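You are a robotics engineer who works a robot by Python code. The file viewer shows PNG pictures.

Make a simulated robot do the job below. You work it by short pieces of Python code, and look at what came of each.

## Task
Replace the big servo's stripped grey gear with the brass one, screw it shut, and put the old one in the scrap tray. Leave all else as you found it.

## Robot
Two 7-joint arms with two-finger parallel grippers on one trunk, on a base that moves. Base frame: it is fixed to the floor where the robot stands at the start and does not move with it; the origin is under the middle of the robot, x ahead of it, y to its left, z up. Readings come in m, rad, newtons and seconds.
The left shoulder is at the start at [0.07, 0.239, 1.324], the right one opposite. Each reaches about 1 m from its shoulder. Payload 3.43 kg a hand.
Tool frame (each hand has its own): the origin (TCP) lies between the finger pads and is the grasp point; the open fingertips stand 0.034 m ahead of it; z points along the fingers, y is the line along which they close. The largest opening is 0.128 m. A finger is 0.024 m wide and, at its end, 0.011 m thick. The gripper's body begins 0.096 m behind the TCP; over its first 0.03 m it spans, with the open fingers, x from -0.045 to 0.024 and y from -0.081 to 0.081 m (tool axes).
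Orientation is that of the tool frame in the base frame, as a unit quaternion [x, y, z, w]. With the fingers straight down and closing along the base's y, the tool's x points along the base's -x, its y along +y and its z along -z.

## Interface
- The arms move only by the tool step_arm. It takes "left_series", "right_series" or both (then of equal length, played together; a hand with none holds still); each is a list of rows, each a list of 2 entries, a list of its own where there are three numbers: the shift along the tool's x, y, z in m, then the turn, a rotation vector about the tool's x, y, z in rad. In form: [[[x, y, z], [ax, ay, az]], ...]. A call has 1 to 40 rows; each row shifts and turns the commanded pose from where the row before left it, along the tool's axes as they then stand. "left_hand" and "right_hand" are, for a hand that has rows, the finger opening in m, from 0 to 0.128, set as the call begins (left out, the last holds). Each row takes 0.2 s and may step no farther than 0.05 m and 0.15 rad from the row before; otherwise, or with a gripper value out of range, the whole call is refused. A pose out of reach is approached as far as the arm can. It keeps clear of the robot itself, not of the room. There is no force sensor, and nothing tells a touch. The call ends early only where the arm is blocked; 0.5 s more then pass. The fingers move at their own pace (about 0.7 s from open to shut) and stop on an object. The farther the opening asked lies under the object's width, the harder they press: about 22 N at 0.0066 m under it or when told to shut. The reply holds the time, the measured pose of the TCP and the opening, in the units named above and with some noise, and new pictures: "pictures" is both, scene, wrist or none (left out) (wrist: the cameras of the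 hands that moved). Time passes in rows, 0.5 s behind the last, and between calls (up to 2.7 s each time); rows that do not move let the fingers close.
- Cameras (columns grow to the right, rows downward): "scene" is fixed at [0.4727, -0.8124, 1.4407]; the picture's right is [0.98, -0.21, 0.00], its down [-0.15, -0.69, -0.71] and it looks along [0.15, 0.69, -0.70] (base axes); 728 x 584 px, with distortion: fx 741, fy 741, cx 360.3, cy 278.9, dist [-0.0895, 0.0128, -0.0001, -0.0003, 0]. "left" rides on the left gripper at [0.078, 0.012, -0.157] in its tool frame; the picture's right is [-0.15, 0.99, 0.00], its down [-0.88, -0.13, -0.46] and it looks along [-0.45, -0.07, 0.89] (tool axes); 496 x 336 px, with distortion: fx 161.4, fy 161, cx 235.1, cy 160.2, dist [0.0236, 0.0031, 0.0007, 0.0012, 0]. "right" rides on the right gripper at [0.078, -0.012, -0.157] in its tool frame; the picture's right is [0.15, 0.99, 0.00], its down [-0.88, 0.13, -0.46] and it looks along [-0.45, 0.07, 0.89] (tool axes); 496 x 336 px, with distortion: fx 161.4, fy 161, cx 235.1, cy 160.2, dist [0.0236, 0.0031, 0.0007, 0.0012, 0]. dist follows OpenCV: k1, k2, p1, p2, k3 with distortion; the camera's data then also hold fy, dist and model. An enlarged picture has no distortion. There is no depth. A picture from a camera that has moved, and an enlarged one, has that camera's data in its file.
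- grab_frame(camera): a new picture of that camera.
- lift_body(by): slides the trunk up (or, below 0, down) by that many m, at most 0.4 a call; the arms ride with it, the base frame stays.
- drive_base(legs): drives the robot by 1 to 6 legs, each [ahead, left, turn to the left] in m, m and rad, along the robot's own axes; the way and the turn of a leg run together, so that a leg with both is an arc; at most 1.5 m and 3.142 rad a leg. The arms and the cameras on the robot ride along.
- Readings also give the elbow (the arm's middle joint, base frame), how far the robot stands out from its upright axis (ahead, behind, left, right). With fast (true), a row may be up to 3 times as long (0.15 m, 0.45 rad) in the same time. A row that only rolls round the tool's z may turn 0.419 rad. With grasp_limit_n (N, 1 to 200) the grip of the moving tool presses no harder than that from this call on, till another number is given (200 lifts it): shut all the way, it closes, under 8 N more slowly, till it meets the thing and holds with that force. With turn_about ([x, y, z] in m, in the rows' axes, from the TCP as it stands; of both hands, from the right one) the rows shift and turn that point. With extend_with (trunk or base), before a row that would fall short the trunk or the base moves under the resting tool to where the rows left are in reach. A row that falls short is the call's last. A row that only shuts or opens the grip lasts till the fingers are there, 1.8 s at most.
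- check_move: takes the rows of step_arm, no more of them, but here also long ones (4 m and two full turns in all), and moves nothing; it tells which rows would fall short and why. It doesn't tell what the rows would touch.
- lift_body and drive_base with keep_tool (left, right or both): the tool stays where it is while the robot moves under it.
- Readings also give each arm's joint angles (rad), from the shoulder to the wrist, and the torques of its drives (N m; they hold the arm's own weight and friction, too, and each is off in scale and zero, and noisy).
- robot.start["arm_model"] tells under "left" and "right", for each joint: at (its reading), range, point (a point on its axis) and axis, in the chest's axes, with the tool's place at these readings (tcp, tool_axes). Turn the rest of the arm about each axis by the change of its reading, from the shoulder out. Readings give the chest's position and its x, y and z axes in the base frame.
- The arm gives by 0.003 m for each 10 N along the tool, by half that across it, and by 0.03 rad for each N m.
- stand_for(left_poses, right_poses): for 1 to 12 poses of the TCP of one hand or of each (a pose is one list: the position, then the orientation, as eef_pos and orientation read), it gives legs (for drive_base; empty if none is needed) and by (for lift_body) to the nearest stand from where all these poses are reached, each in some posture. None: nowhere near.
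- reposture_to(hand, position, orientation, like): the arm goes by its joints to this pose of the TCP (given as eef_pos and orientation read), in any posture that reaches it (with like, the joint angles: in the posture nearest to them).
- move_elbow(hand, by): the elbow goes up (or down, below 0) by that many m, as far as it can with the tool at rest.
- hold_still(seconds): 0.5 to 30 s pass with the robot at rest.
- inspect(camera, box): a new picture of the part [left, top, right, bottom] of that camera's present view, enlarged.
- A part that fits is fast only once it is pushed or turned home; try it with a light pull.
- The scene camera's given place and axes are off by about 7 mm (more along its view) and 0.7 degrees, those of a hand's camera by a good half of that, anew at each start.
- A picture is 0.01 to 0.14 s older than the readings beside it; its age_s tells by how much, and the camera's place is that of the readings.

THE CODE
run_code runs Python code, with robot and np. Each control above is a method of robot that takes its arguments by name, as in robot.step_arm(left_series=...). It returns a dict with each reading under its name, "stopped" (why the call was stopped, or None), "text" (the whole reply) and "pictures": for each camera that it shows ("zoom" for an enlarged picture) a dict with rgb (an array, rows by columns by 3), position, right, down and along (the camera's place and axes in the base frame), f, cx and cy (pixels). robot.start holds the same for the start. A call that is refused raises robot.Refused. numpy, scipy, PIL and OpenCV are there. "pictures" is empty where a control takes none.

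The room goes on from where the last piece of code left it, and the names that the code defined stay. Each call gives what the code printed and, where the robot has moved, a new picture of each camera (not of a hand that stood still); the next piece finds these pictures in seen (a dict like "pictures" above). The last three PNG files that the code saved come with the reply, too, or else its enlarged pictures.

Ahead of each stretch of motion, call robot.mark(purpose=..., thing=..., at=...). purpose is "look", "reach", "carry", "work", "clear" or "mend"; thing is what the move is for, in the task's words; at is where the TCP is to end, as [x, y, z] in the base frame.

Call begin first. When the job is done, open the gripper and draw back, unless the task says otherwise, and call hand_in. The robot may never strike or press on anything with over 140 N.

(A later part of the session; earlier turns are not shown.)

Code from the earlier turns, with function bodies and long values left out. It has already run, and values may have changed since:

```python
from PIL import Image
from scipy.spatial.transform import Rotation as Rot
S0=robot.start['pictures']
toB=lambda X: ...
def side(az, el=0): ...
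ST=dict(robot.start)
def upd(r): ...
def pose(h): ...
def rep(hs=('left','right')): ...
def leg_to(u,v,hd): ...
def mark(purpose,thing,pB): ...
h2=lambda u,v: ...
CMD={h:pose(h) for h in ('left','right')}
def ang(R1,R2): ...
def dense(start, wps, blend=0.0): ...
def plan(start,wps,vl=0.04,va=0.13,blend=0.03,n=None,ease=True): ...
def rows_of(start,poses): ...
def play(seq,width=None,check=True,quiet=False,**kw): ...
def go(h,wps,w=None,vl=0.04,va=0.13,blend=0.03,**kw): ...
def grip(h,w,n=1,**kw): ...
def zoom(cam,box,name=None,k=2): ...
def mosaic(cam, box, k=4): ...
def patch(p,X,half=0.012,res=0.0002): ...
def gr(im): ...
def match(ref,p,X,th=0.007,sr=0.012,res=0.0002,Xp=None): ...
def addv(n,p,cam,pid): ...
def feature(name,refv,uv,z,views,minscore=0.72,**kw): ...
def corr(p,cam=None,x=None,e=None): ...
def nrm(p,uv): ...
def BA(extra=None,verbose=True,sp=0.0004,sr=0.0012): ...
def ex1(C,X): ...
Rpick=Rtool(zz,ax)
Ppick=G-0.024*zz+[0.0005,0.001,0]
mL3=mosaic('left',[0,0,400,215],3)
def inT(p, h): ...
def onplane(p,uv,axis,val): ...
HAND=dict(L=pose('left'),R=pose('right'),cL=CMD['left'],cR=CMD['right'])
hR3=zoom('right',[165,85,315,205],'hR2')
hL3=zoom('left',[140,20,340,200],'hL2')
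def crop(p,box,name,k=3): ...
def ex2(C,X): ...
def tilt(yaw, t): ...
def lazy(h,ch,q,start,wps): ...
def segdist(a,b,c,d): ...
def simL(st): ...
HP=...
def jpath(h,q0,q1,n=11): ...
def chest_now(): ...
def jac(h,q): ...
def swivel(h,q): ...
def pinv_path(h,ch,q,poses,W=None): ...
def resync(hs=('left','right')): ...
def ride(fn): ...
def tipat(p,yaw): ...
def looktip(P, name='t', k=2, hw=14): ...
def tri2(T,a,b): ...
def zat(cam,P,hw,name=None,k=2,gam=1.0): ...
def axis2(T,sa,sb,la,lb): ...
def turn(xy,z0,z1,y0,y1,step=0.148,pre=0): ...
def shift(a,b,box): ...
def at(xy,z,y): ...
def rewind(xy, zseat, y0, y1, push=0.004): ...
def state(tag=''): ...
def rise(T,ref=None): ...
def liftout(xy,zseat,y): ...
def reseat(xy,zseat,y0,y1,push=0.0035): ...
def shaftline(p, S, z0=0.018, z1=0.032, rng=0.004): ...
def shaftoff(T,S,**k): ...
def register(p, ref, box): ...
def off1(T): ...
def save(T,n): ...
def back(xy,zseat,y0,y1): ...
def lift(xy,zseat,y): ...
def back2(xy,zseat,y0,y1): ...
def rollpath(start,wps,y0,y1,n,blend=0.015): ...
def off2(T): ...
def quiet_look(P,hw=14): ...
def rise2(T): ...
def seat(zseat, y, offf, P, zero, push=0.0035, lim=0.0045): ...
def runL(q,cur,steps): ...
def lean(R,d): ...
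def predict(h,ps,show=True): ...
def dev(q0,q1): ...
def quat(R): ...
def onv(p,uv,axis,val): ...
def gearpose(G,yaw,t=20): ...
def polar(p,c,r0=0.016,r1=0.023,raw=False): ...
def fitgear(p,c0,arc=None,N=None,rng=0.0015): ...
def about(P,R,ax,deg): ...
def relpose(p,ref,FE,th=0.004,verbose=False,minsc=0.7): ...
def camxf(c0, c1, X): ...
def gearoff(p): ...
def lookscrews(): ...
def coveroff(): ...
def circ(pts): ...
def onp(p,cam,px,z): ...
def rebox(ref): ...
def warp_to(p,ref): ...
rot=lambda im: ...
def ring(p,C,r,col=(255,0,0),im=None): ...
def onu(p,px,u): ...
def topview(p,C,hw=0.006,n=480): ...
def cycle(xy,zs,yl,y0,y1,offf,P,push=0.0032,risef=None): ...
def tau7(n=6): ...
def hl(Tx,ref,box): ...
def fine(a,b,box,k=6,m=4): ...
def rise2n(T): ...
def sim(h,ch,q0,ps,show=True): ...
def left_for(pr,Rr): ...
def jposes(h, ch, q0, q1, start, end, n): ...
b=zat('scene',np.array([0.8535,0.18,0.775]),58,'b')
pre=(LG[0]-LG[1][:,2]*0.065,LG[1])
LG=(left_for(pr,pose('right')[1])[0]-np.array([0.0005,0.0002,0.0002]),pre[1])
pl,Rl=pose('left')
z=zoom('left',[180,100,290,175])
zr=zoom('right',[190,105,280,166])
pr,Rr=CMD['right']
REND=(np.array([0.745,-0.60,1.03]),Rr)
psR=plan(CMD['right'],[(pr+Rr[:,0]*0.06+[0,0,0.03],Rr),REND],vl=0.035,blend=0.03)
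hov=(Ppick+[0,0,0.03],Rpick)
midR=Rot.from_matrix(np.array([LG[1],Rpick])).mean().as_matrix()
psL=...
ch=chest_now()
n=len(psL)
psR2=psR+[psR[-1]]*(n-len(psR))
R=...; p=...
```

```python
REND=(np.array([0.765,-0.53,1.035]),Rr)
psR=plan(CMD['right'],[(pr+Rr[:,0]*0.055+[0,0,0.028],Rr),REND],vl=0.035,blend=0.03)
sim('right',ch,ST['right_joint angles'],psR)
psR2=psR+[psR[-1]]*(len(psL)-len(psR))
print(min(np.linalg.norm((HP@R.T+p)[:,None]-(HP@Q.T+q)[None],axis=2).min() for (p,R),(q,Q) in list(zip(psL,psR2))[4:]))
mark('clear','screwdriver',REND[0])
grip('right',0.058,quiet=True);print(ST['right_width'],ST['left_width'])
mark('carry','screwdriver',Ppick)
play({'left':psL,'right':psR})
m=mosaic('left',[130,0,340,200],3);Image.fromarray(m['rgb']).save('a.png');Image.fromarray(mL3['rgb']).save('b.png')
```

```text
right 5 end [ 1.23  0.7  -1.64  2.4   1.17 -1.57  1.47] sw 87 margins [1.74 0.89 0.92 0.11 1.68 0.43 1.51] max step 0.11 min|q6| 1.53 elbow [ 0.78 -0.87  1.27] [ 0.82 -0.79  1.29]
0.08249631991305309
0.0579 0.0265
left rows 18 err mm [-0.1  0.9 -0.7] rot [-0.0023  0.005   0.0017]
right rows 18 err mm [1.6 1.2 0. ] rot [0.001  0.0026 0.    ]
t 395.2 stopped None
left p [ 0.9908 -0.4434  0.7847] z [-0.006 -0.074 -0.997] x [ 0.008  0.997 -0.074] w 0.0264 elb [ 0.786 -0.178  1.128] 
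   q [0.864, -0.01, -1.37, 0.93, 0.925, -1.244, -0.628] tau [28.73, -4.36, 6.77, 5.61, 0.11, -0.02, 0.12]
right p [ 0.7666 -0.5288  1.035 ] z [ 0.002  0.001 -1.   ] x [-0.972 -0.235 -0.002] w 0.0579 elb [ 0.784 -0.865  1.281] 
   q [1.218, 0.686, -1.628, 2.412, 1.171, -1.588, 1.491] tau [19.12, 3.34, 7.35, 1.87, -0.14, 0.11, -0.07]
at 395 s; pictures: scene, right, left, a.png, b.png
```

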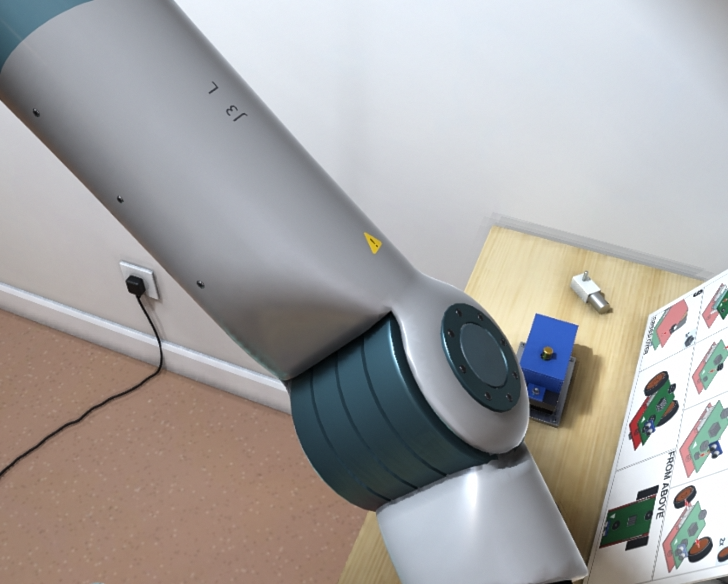

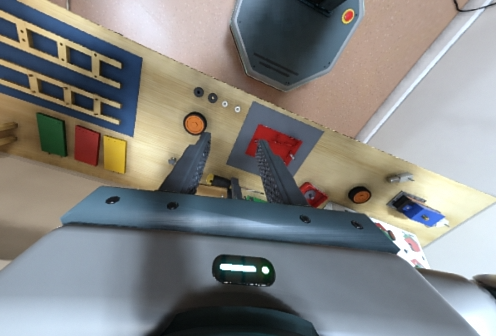

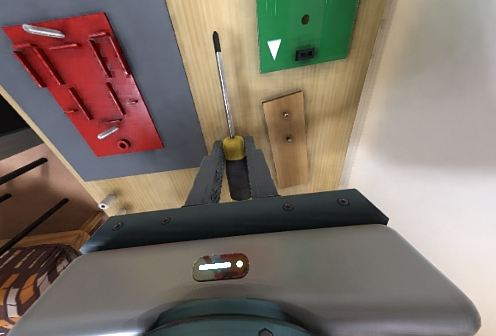

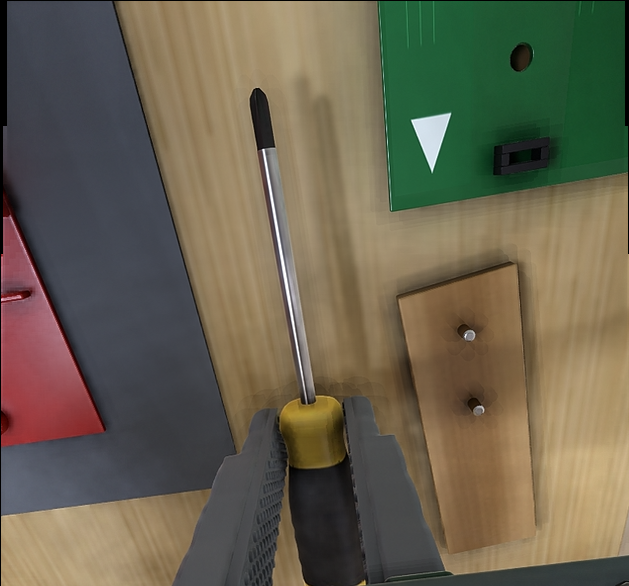

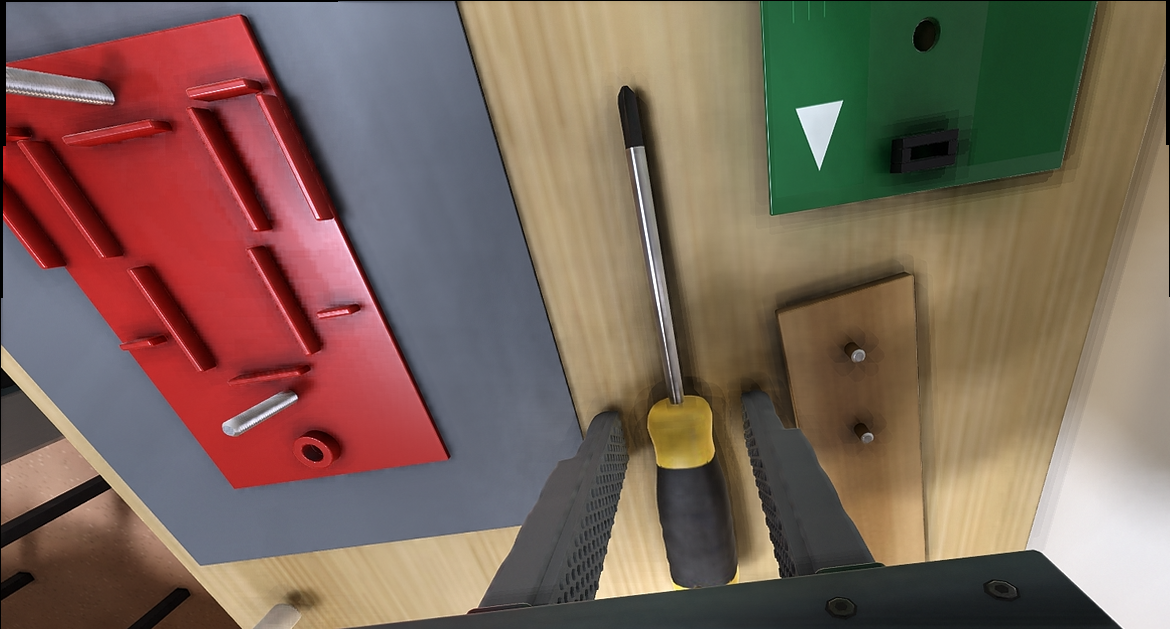

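```python
m.setdefault('cam','left')
for a_,b_,zz in (((391,211),(771,214),0.724),((398,296),(778,311),0.724),((516,262),(913,273),0.724),((432,172),(819,170),0.724),((104,432),(449,459),0.724)):
    A=toB(onplane(corr(m),a_,2,zz));B=toB(onplane(corr(mL3),b_,2,zz));print(A.round(4),B.round(4),((A-B)*1000).round(1))
```

```text
[ 1.0324 -0.3681  0.724 ] [ 1.0343 -0.3691  0.724 ] [-1.9  1.   0. ]
[ 1.0329 -0.4008  0.724 ] [ 1.0349 -0.4024  0.724 ] [-2.   1.6  0. ]
[ 1.0823 -0.3949  0.724 ] [ 1.0848 -0.3965  0.724 ] [-2.5  1.6  0. ]
[ 1.0488 -0.3574  0.724 ] [ 1.0509 -0.3586  0.724 ] [-2.1  1.2  0. ]
[ 0.8835 -0.443   0.724 ] [ 0.8855 -0.4441  0.724 ] [-2.   1.1  0. ]
at 395 s; pictures: none, as the robot has not moved
```

```python
pd=np.array([0.9891,-0.4443,0.7546])
p0=CMD['left'][0]
ps=[(p0+(pd-p0)*f,Rpick) for f in (0.25,0.6,0.85,0.96,1.0)]
play({'left':ps})
z0=zoom('left',[170,20,300,200])
mark('clear','screwdriver',pd+[-0.03,0.02,0.12])
grip('left',0.05,quiet=True);rep(('left',))
z1=zoom('left',[170,20,300,200])
Image.fromarray(np.hstack([z0['rgb'],z1['rgb']])).save('a.png')
```

```text
left rows 5 err mm [-0.3  1.5  2. ] rot [-0.0015  0.0023  0.0018]
t 396.4 stopped None
left p [ 0.9888 -0.4428  0.7566] z [-0.003 -0.073 -0.997] x [ 0.008  0.997 -0.073] w 0.0264 elb [ 0.776 -0.19   1.124] 
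   q [0.84, -0.049, -1.37, 0.819, 0.916, -1.182, -0.679] tau [25.81, -5.78, 5.08, 4.64, 0.16, 0.39, 0.0]
t 397.0 stopped None
left p [ 0.9891 -0.4459  0.7554] z [-0.002 -0.071 -0.997] x [ 0.009  0.997 -0.071] w 0.0497 elb [ 0.774 -0.195  1.122] 
   q [0.838, -0.052, -1.372, 0.813, 0.916, -1.18, -0.681] tau [27.09, -4.65, 5.94, 5.57, 0.14, 0.04, 0.05]
at 397 s; pictures: scene, left, a.png
```

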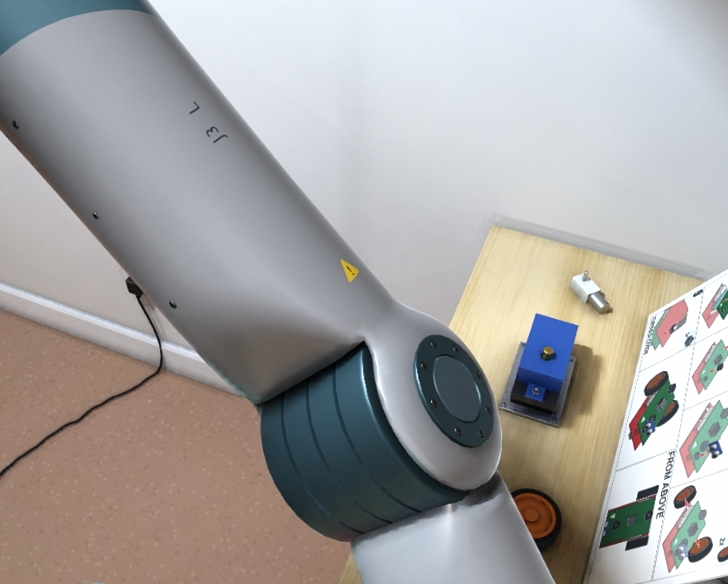

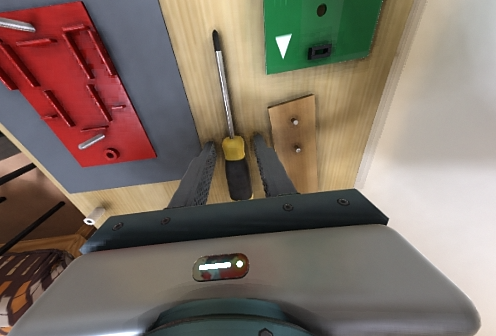

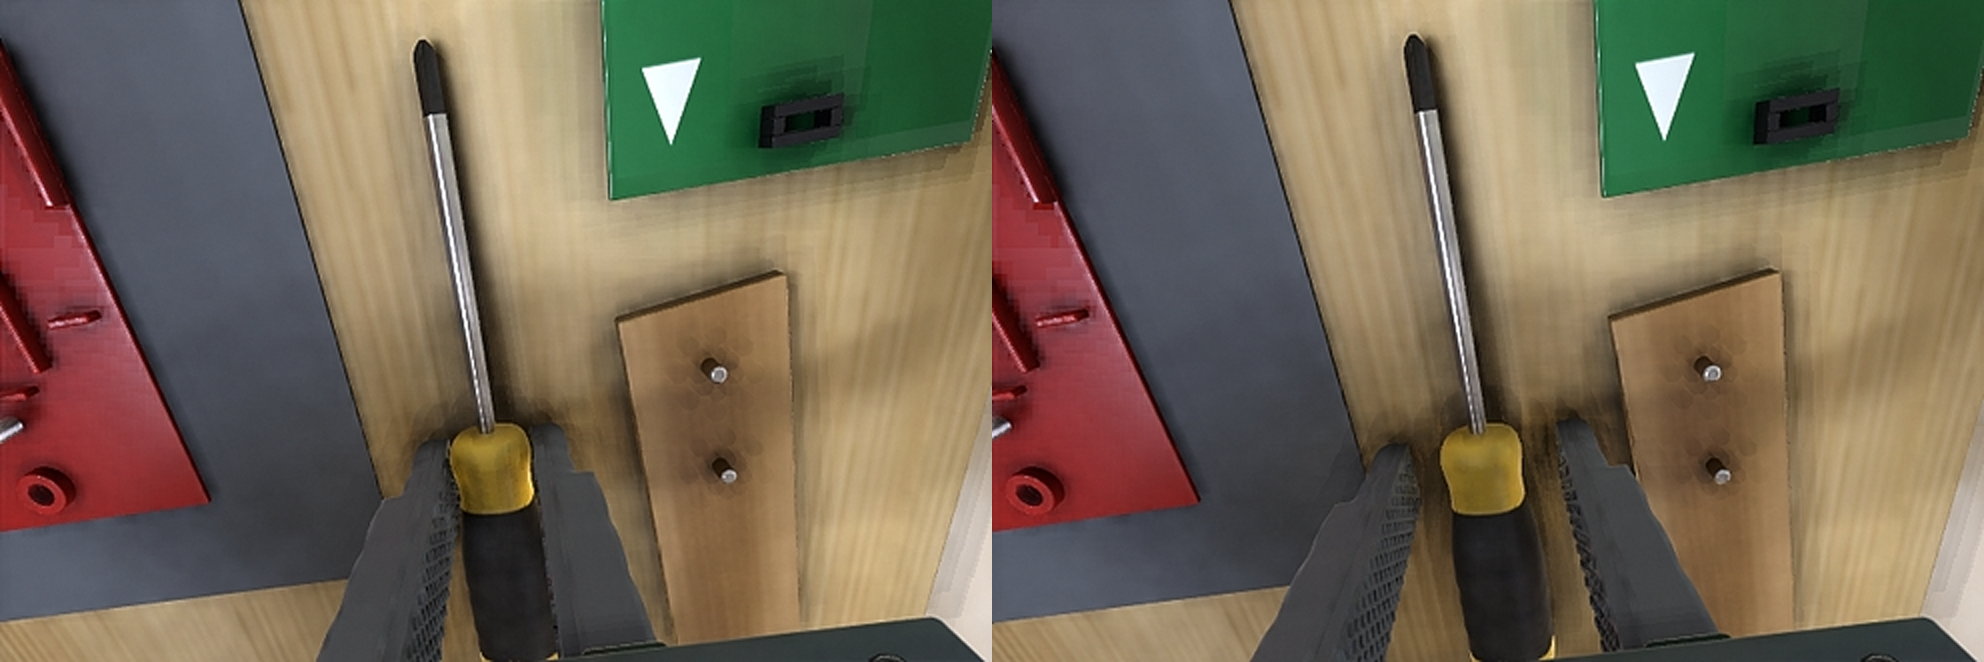

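```python
p0=CMD['left'][0];pe=np.array([0.90,-0.30,0.91])
ps=plan(CMD['left'],[(p0+[0,0,0.07],Rpick),(pe,Rpick)],vl=0.035,blend=0.03)
mg,_=predict('left',ps)
mark('clear','screwdriver',pe)
play({'left':ps})
m=mosaic('left',[60,0,440,230],3);Image.fromarray(m['rgb']).save('a.png')
zt2=zat('left',np.array([0.95,-0.161,0.73]),45,'b')
```

```text
left end [ 0.87  0.47 -1.32  1.8   0.97 -1.54 -0.35] sw 68 margins [2.   0.36 1.2  0.72 1.89 0.47 2.34] elbow v max 0.026 end [0.76 0.03 1.15]
left rows 9 err mm [-0.3  1.8 -1.3] rot [-0.0005  0.0041  0.0053]
t 399.8 stopped None
left p [ 0.8997 -0.2982  0.9087] z [-0.004 -0.072 -0.997] x [ 0.004  0.997 -0.072] w 0.0497 elb [0.763 0.031 1.153] 
   q [0.873, 0.478, -1.328, 1.806, 0.976, -1.534, -0.335] tau [24.89, 1.62, 8.46, 4.9, 0.05, 0.13, -0.01]
Traceback (most recent call last):
  File "code167", line 8, in <module>
    zt2=zat('left',np.array([0.95,-0.161,0.73]),45,'b')
  File "code42", line 5, in zat
    z=zoom(cam,[c[0]-hw,c[1]-hw*a,c[0]+hw,c[1]+hw*a],None,k=1 if cam=='scene' else k)
  File "code16", line 3, in zoom
    z=robot.inspect(camera=cam,box=[int(round(b)) for b in box])['pictures']['zoom']
      ~~~~~~~~~~~~~^^^^^^^^^^^^^^^^^^^^^^^^^^^^^^^^^^^^^^^^^^^^^
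Refused: -9 is not a number from 0 to 336
at 400 s; pictures: scene, left, a.png
```

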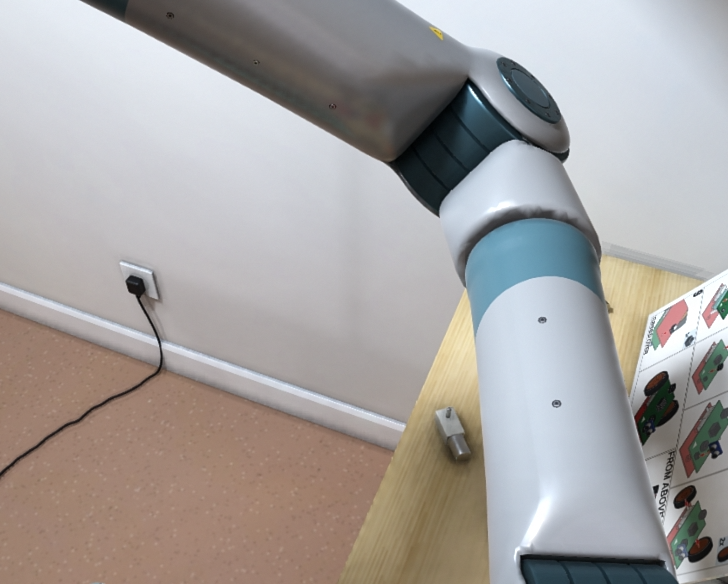

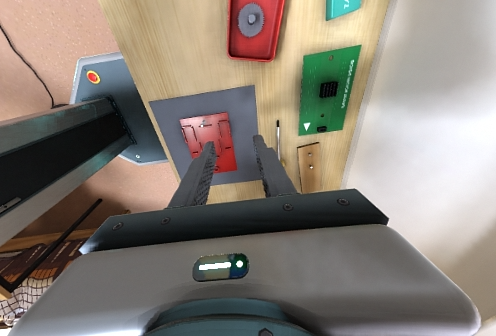

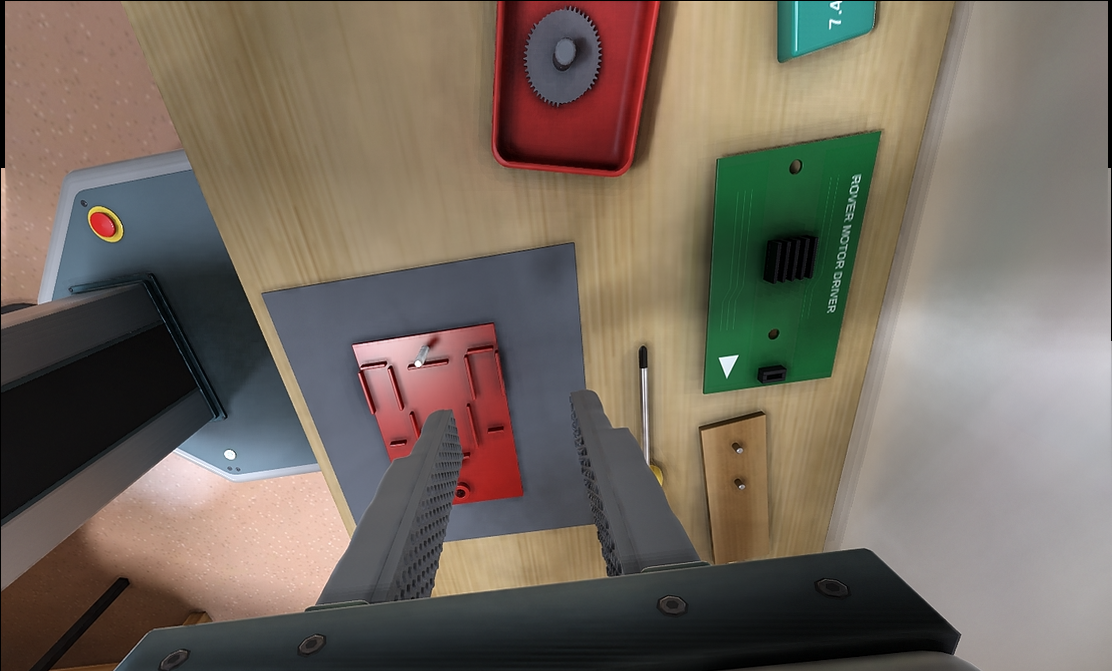

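```python
zr=zat('right',np.array([0.854,0.186,0.775]),30,'a')
mr=mosaic('right',[0,0,496,240],3);Image.fromarray(mr['rgb']).save('b.png')
s0=S0['scene']['rgb'];s1=robot.grab_frame(camera='scene')['pictures']['scene']['rgb']
Image.fromarray(np.hstack([s0[200:,330:],warp_to(b,b)[:384,:0],s1[200:,330:]])).save('c.png')
rep()
```

```text
t 399.8 stopped None
left p [ 0.8997 -0.2982  0.9087] z [-0.004 -0.072 -0.997] x [ 0.004  0.997 -0.072] w 0.0497 elb [0.763 0.031 1.153] 
   q [0.873, 0.478, -1.328, 1.806, 0.976, -1.534, -0.335] tau [24.89, 1.62, 8.46, 4.9, 0.05, 0.13, -0.01]
right p [ 0.7665 -0.5282  1.0359] z [ 0.002  0.001 -1.   ] x [-0.972 -0.235 -0.002] w 0.0579 elb [ 0.784 -0.865  1.281] 
   q [1.218, 0.686, -1.627, 2.412, 1.173, -1.588, 1.489] tau [19.0, 3.08, 7.61, 1.91, -0.13, 0.05, -0.05]
at 400 s; pictures: a.png, b.png, c.png
```

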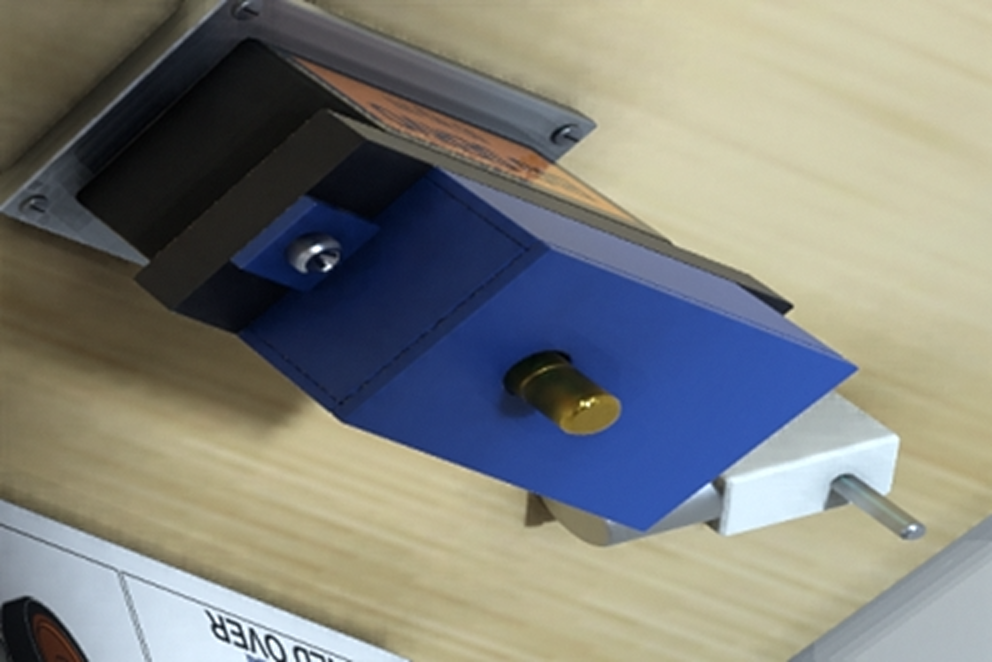

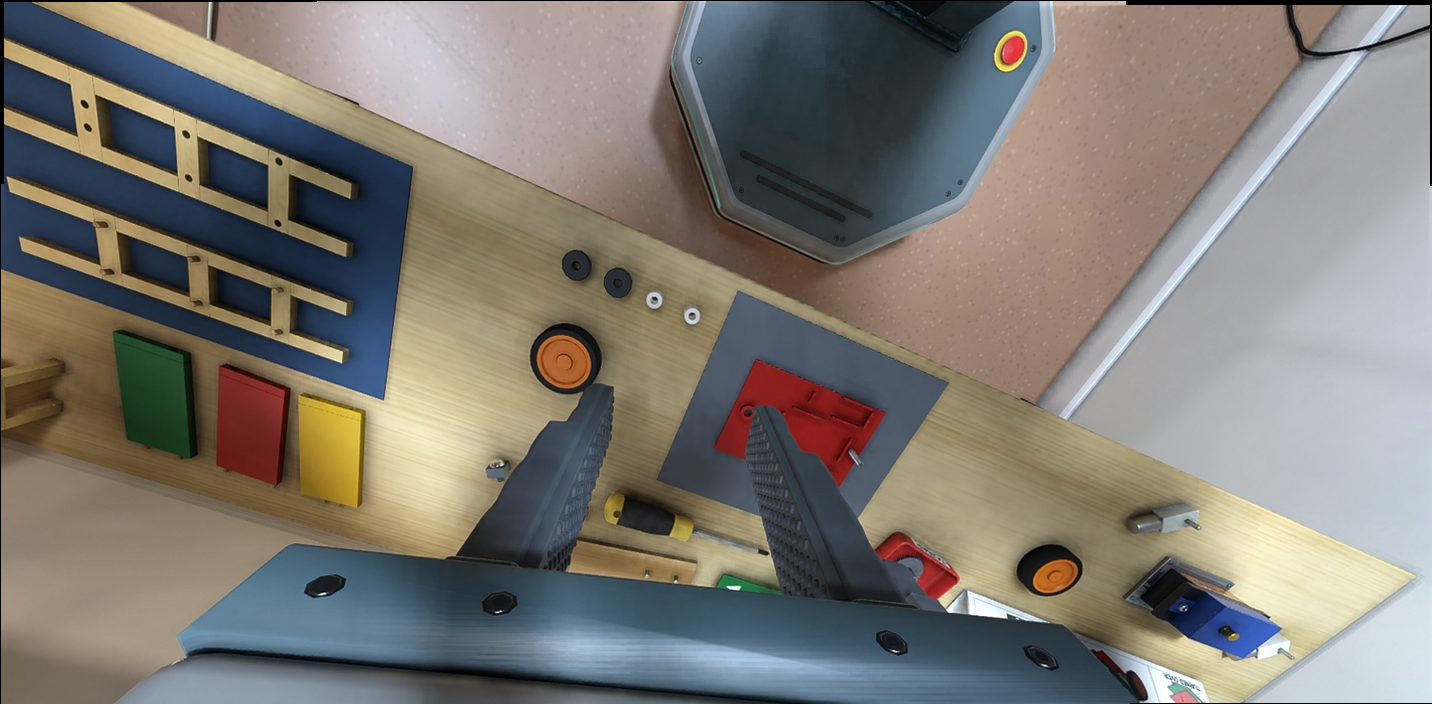

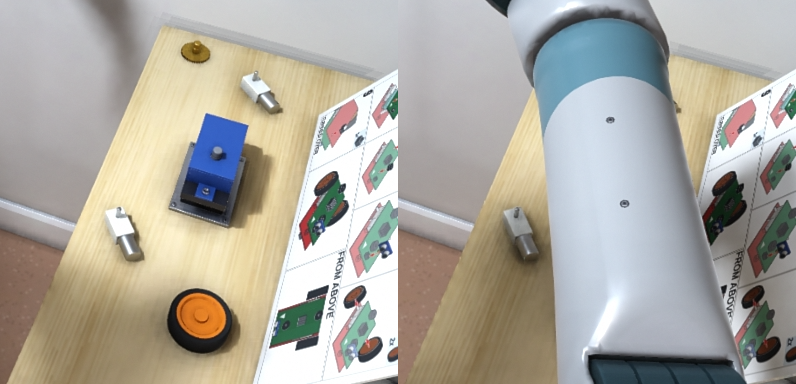

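Request:
hand_in()

```text
Handed in.
```

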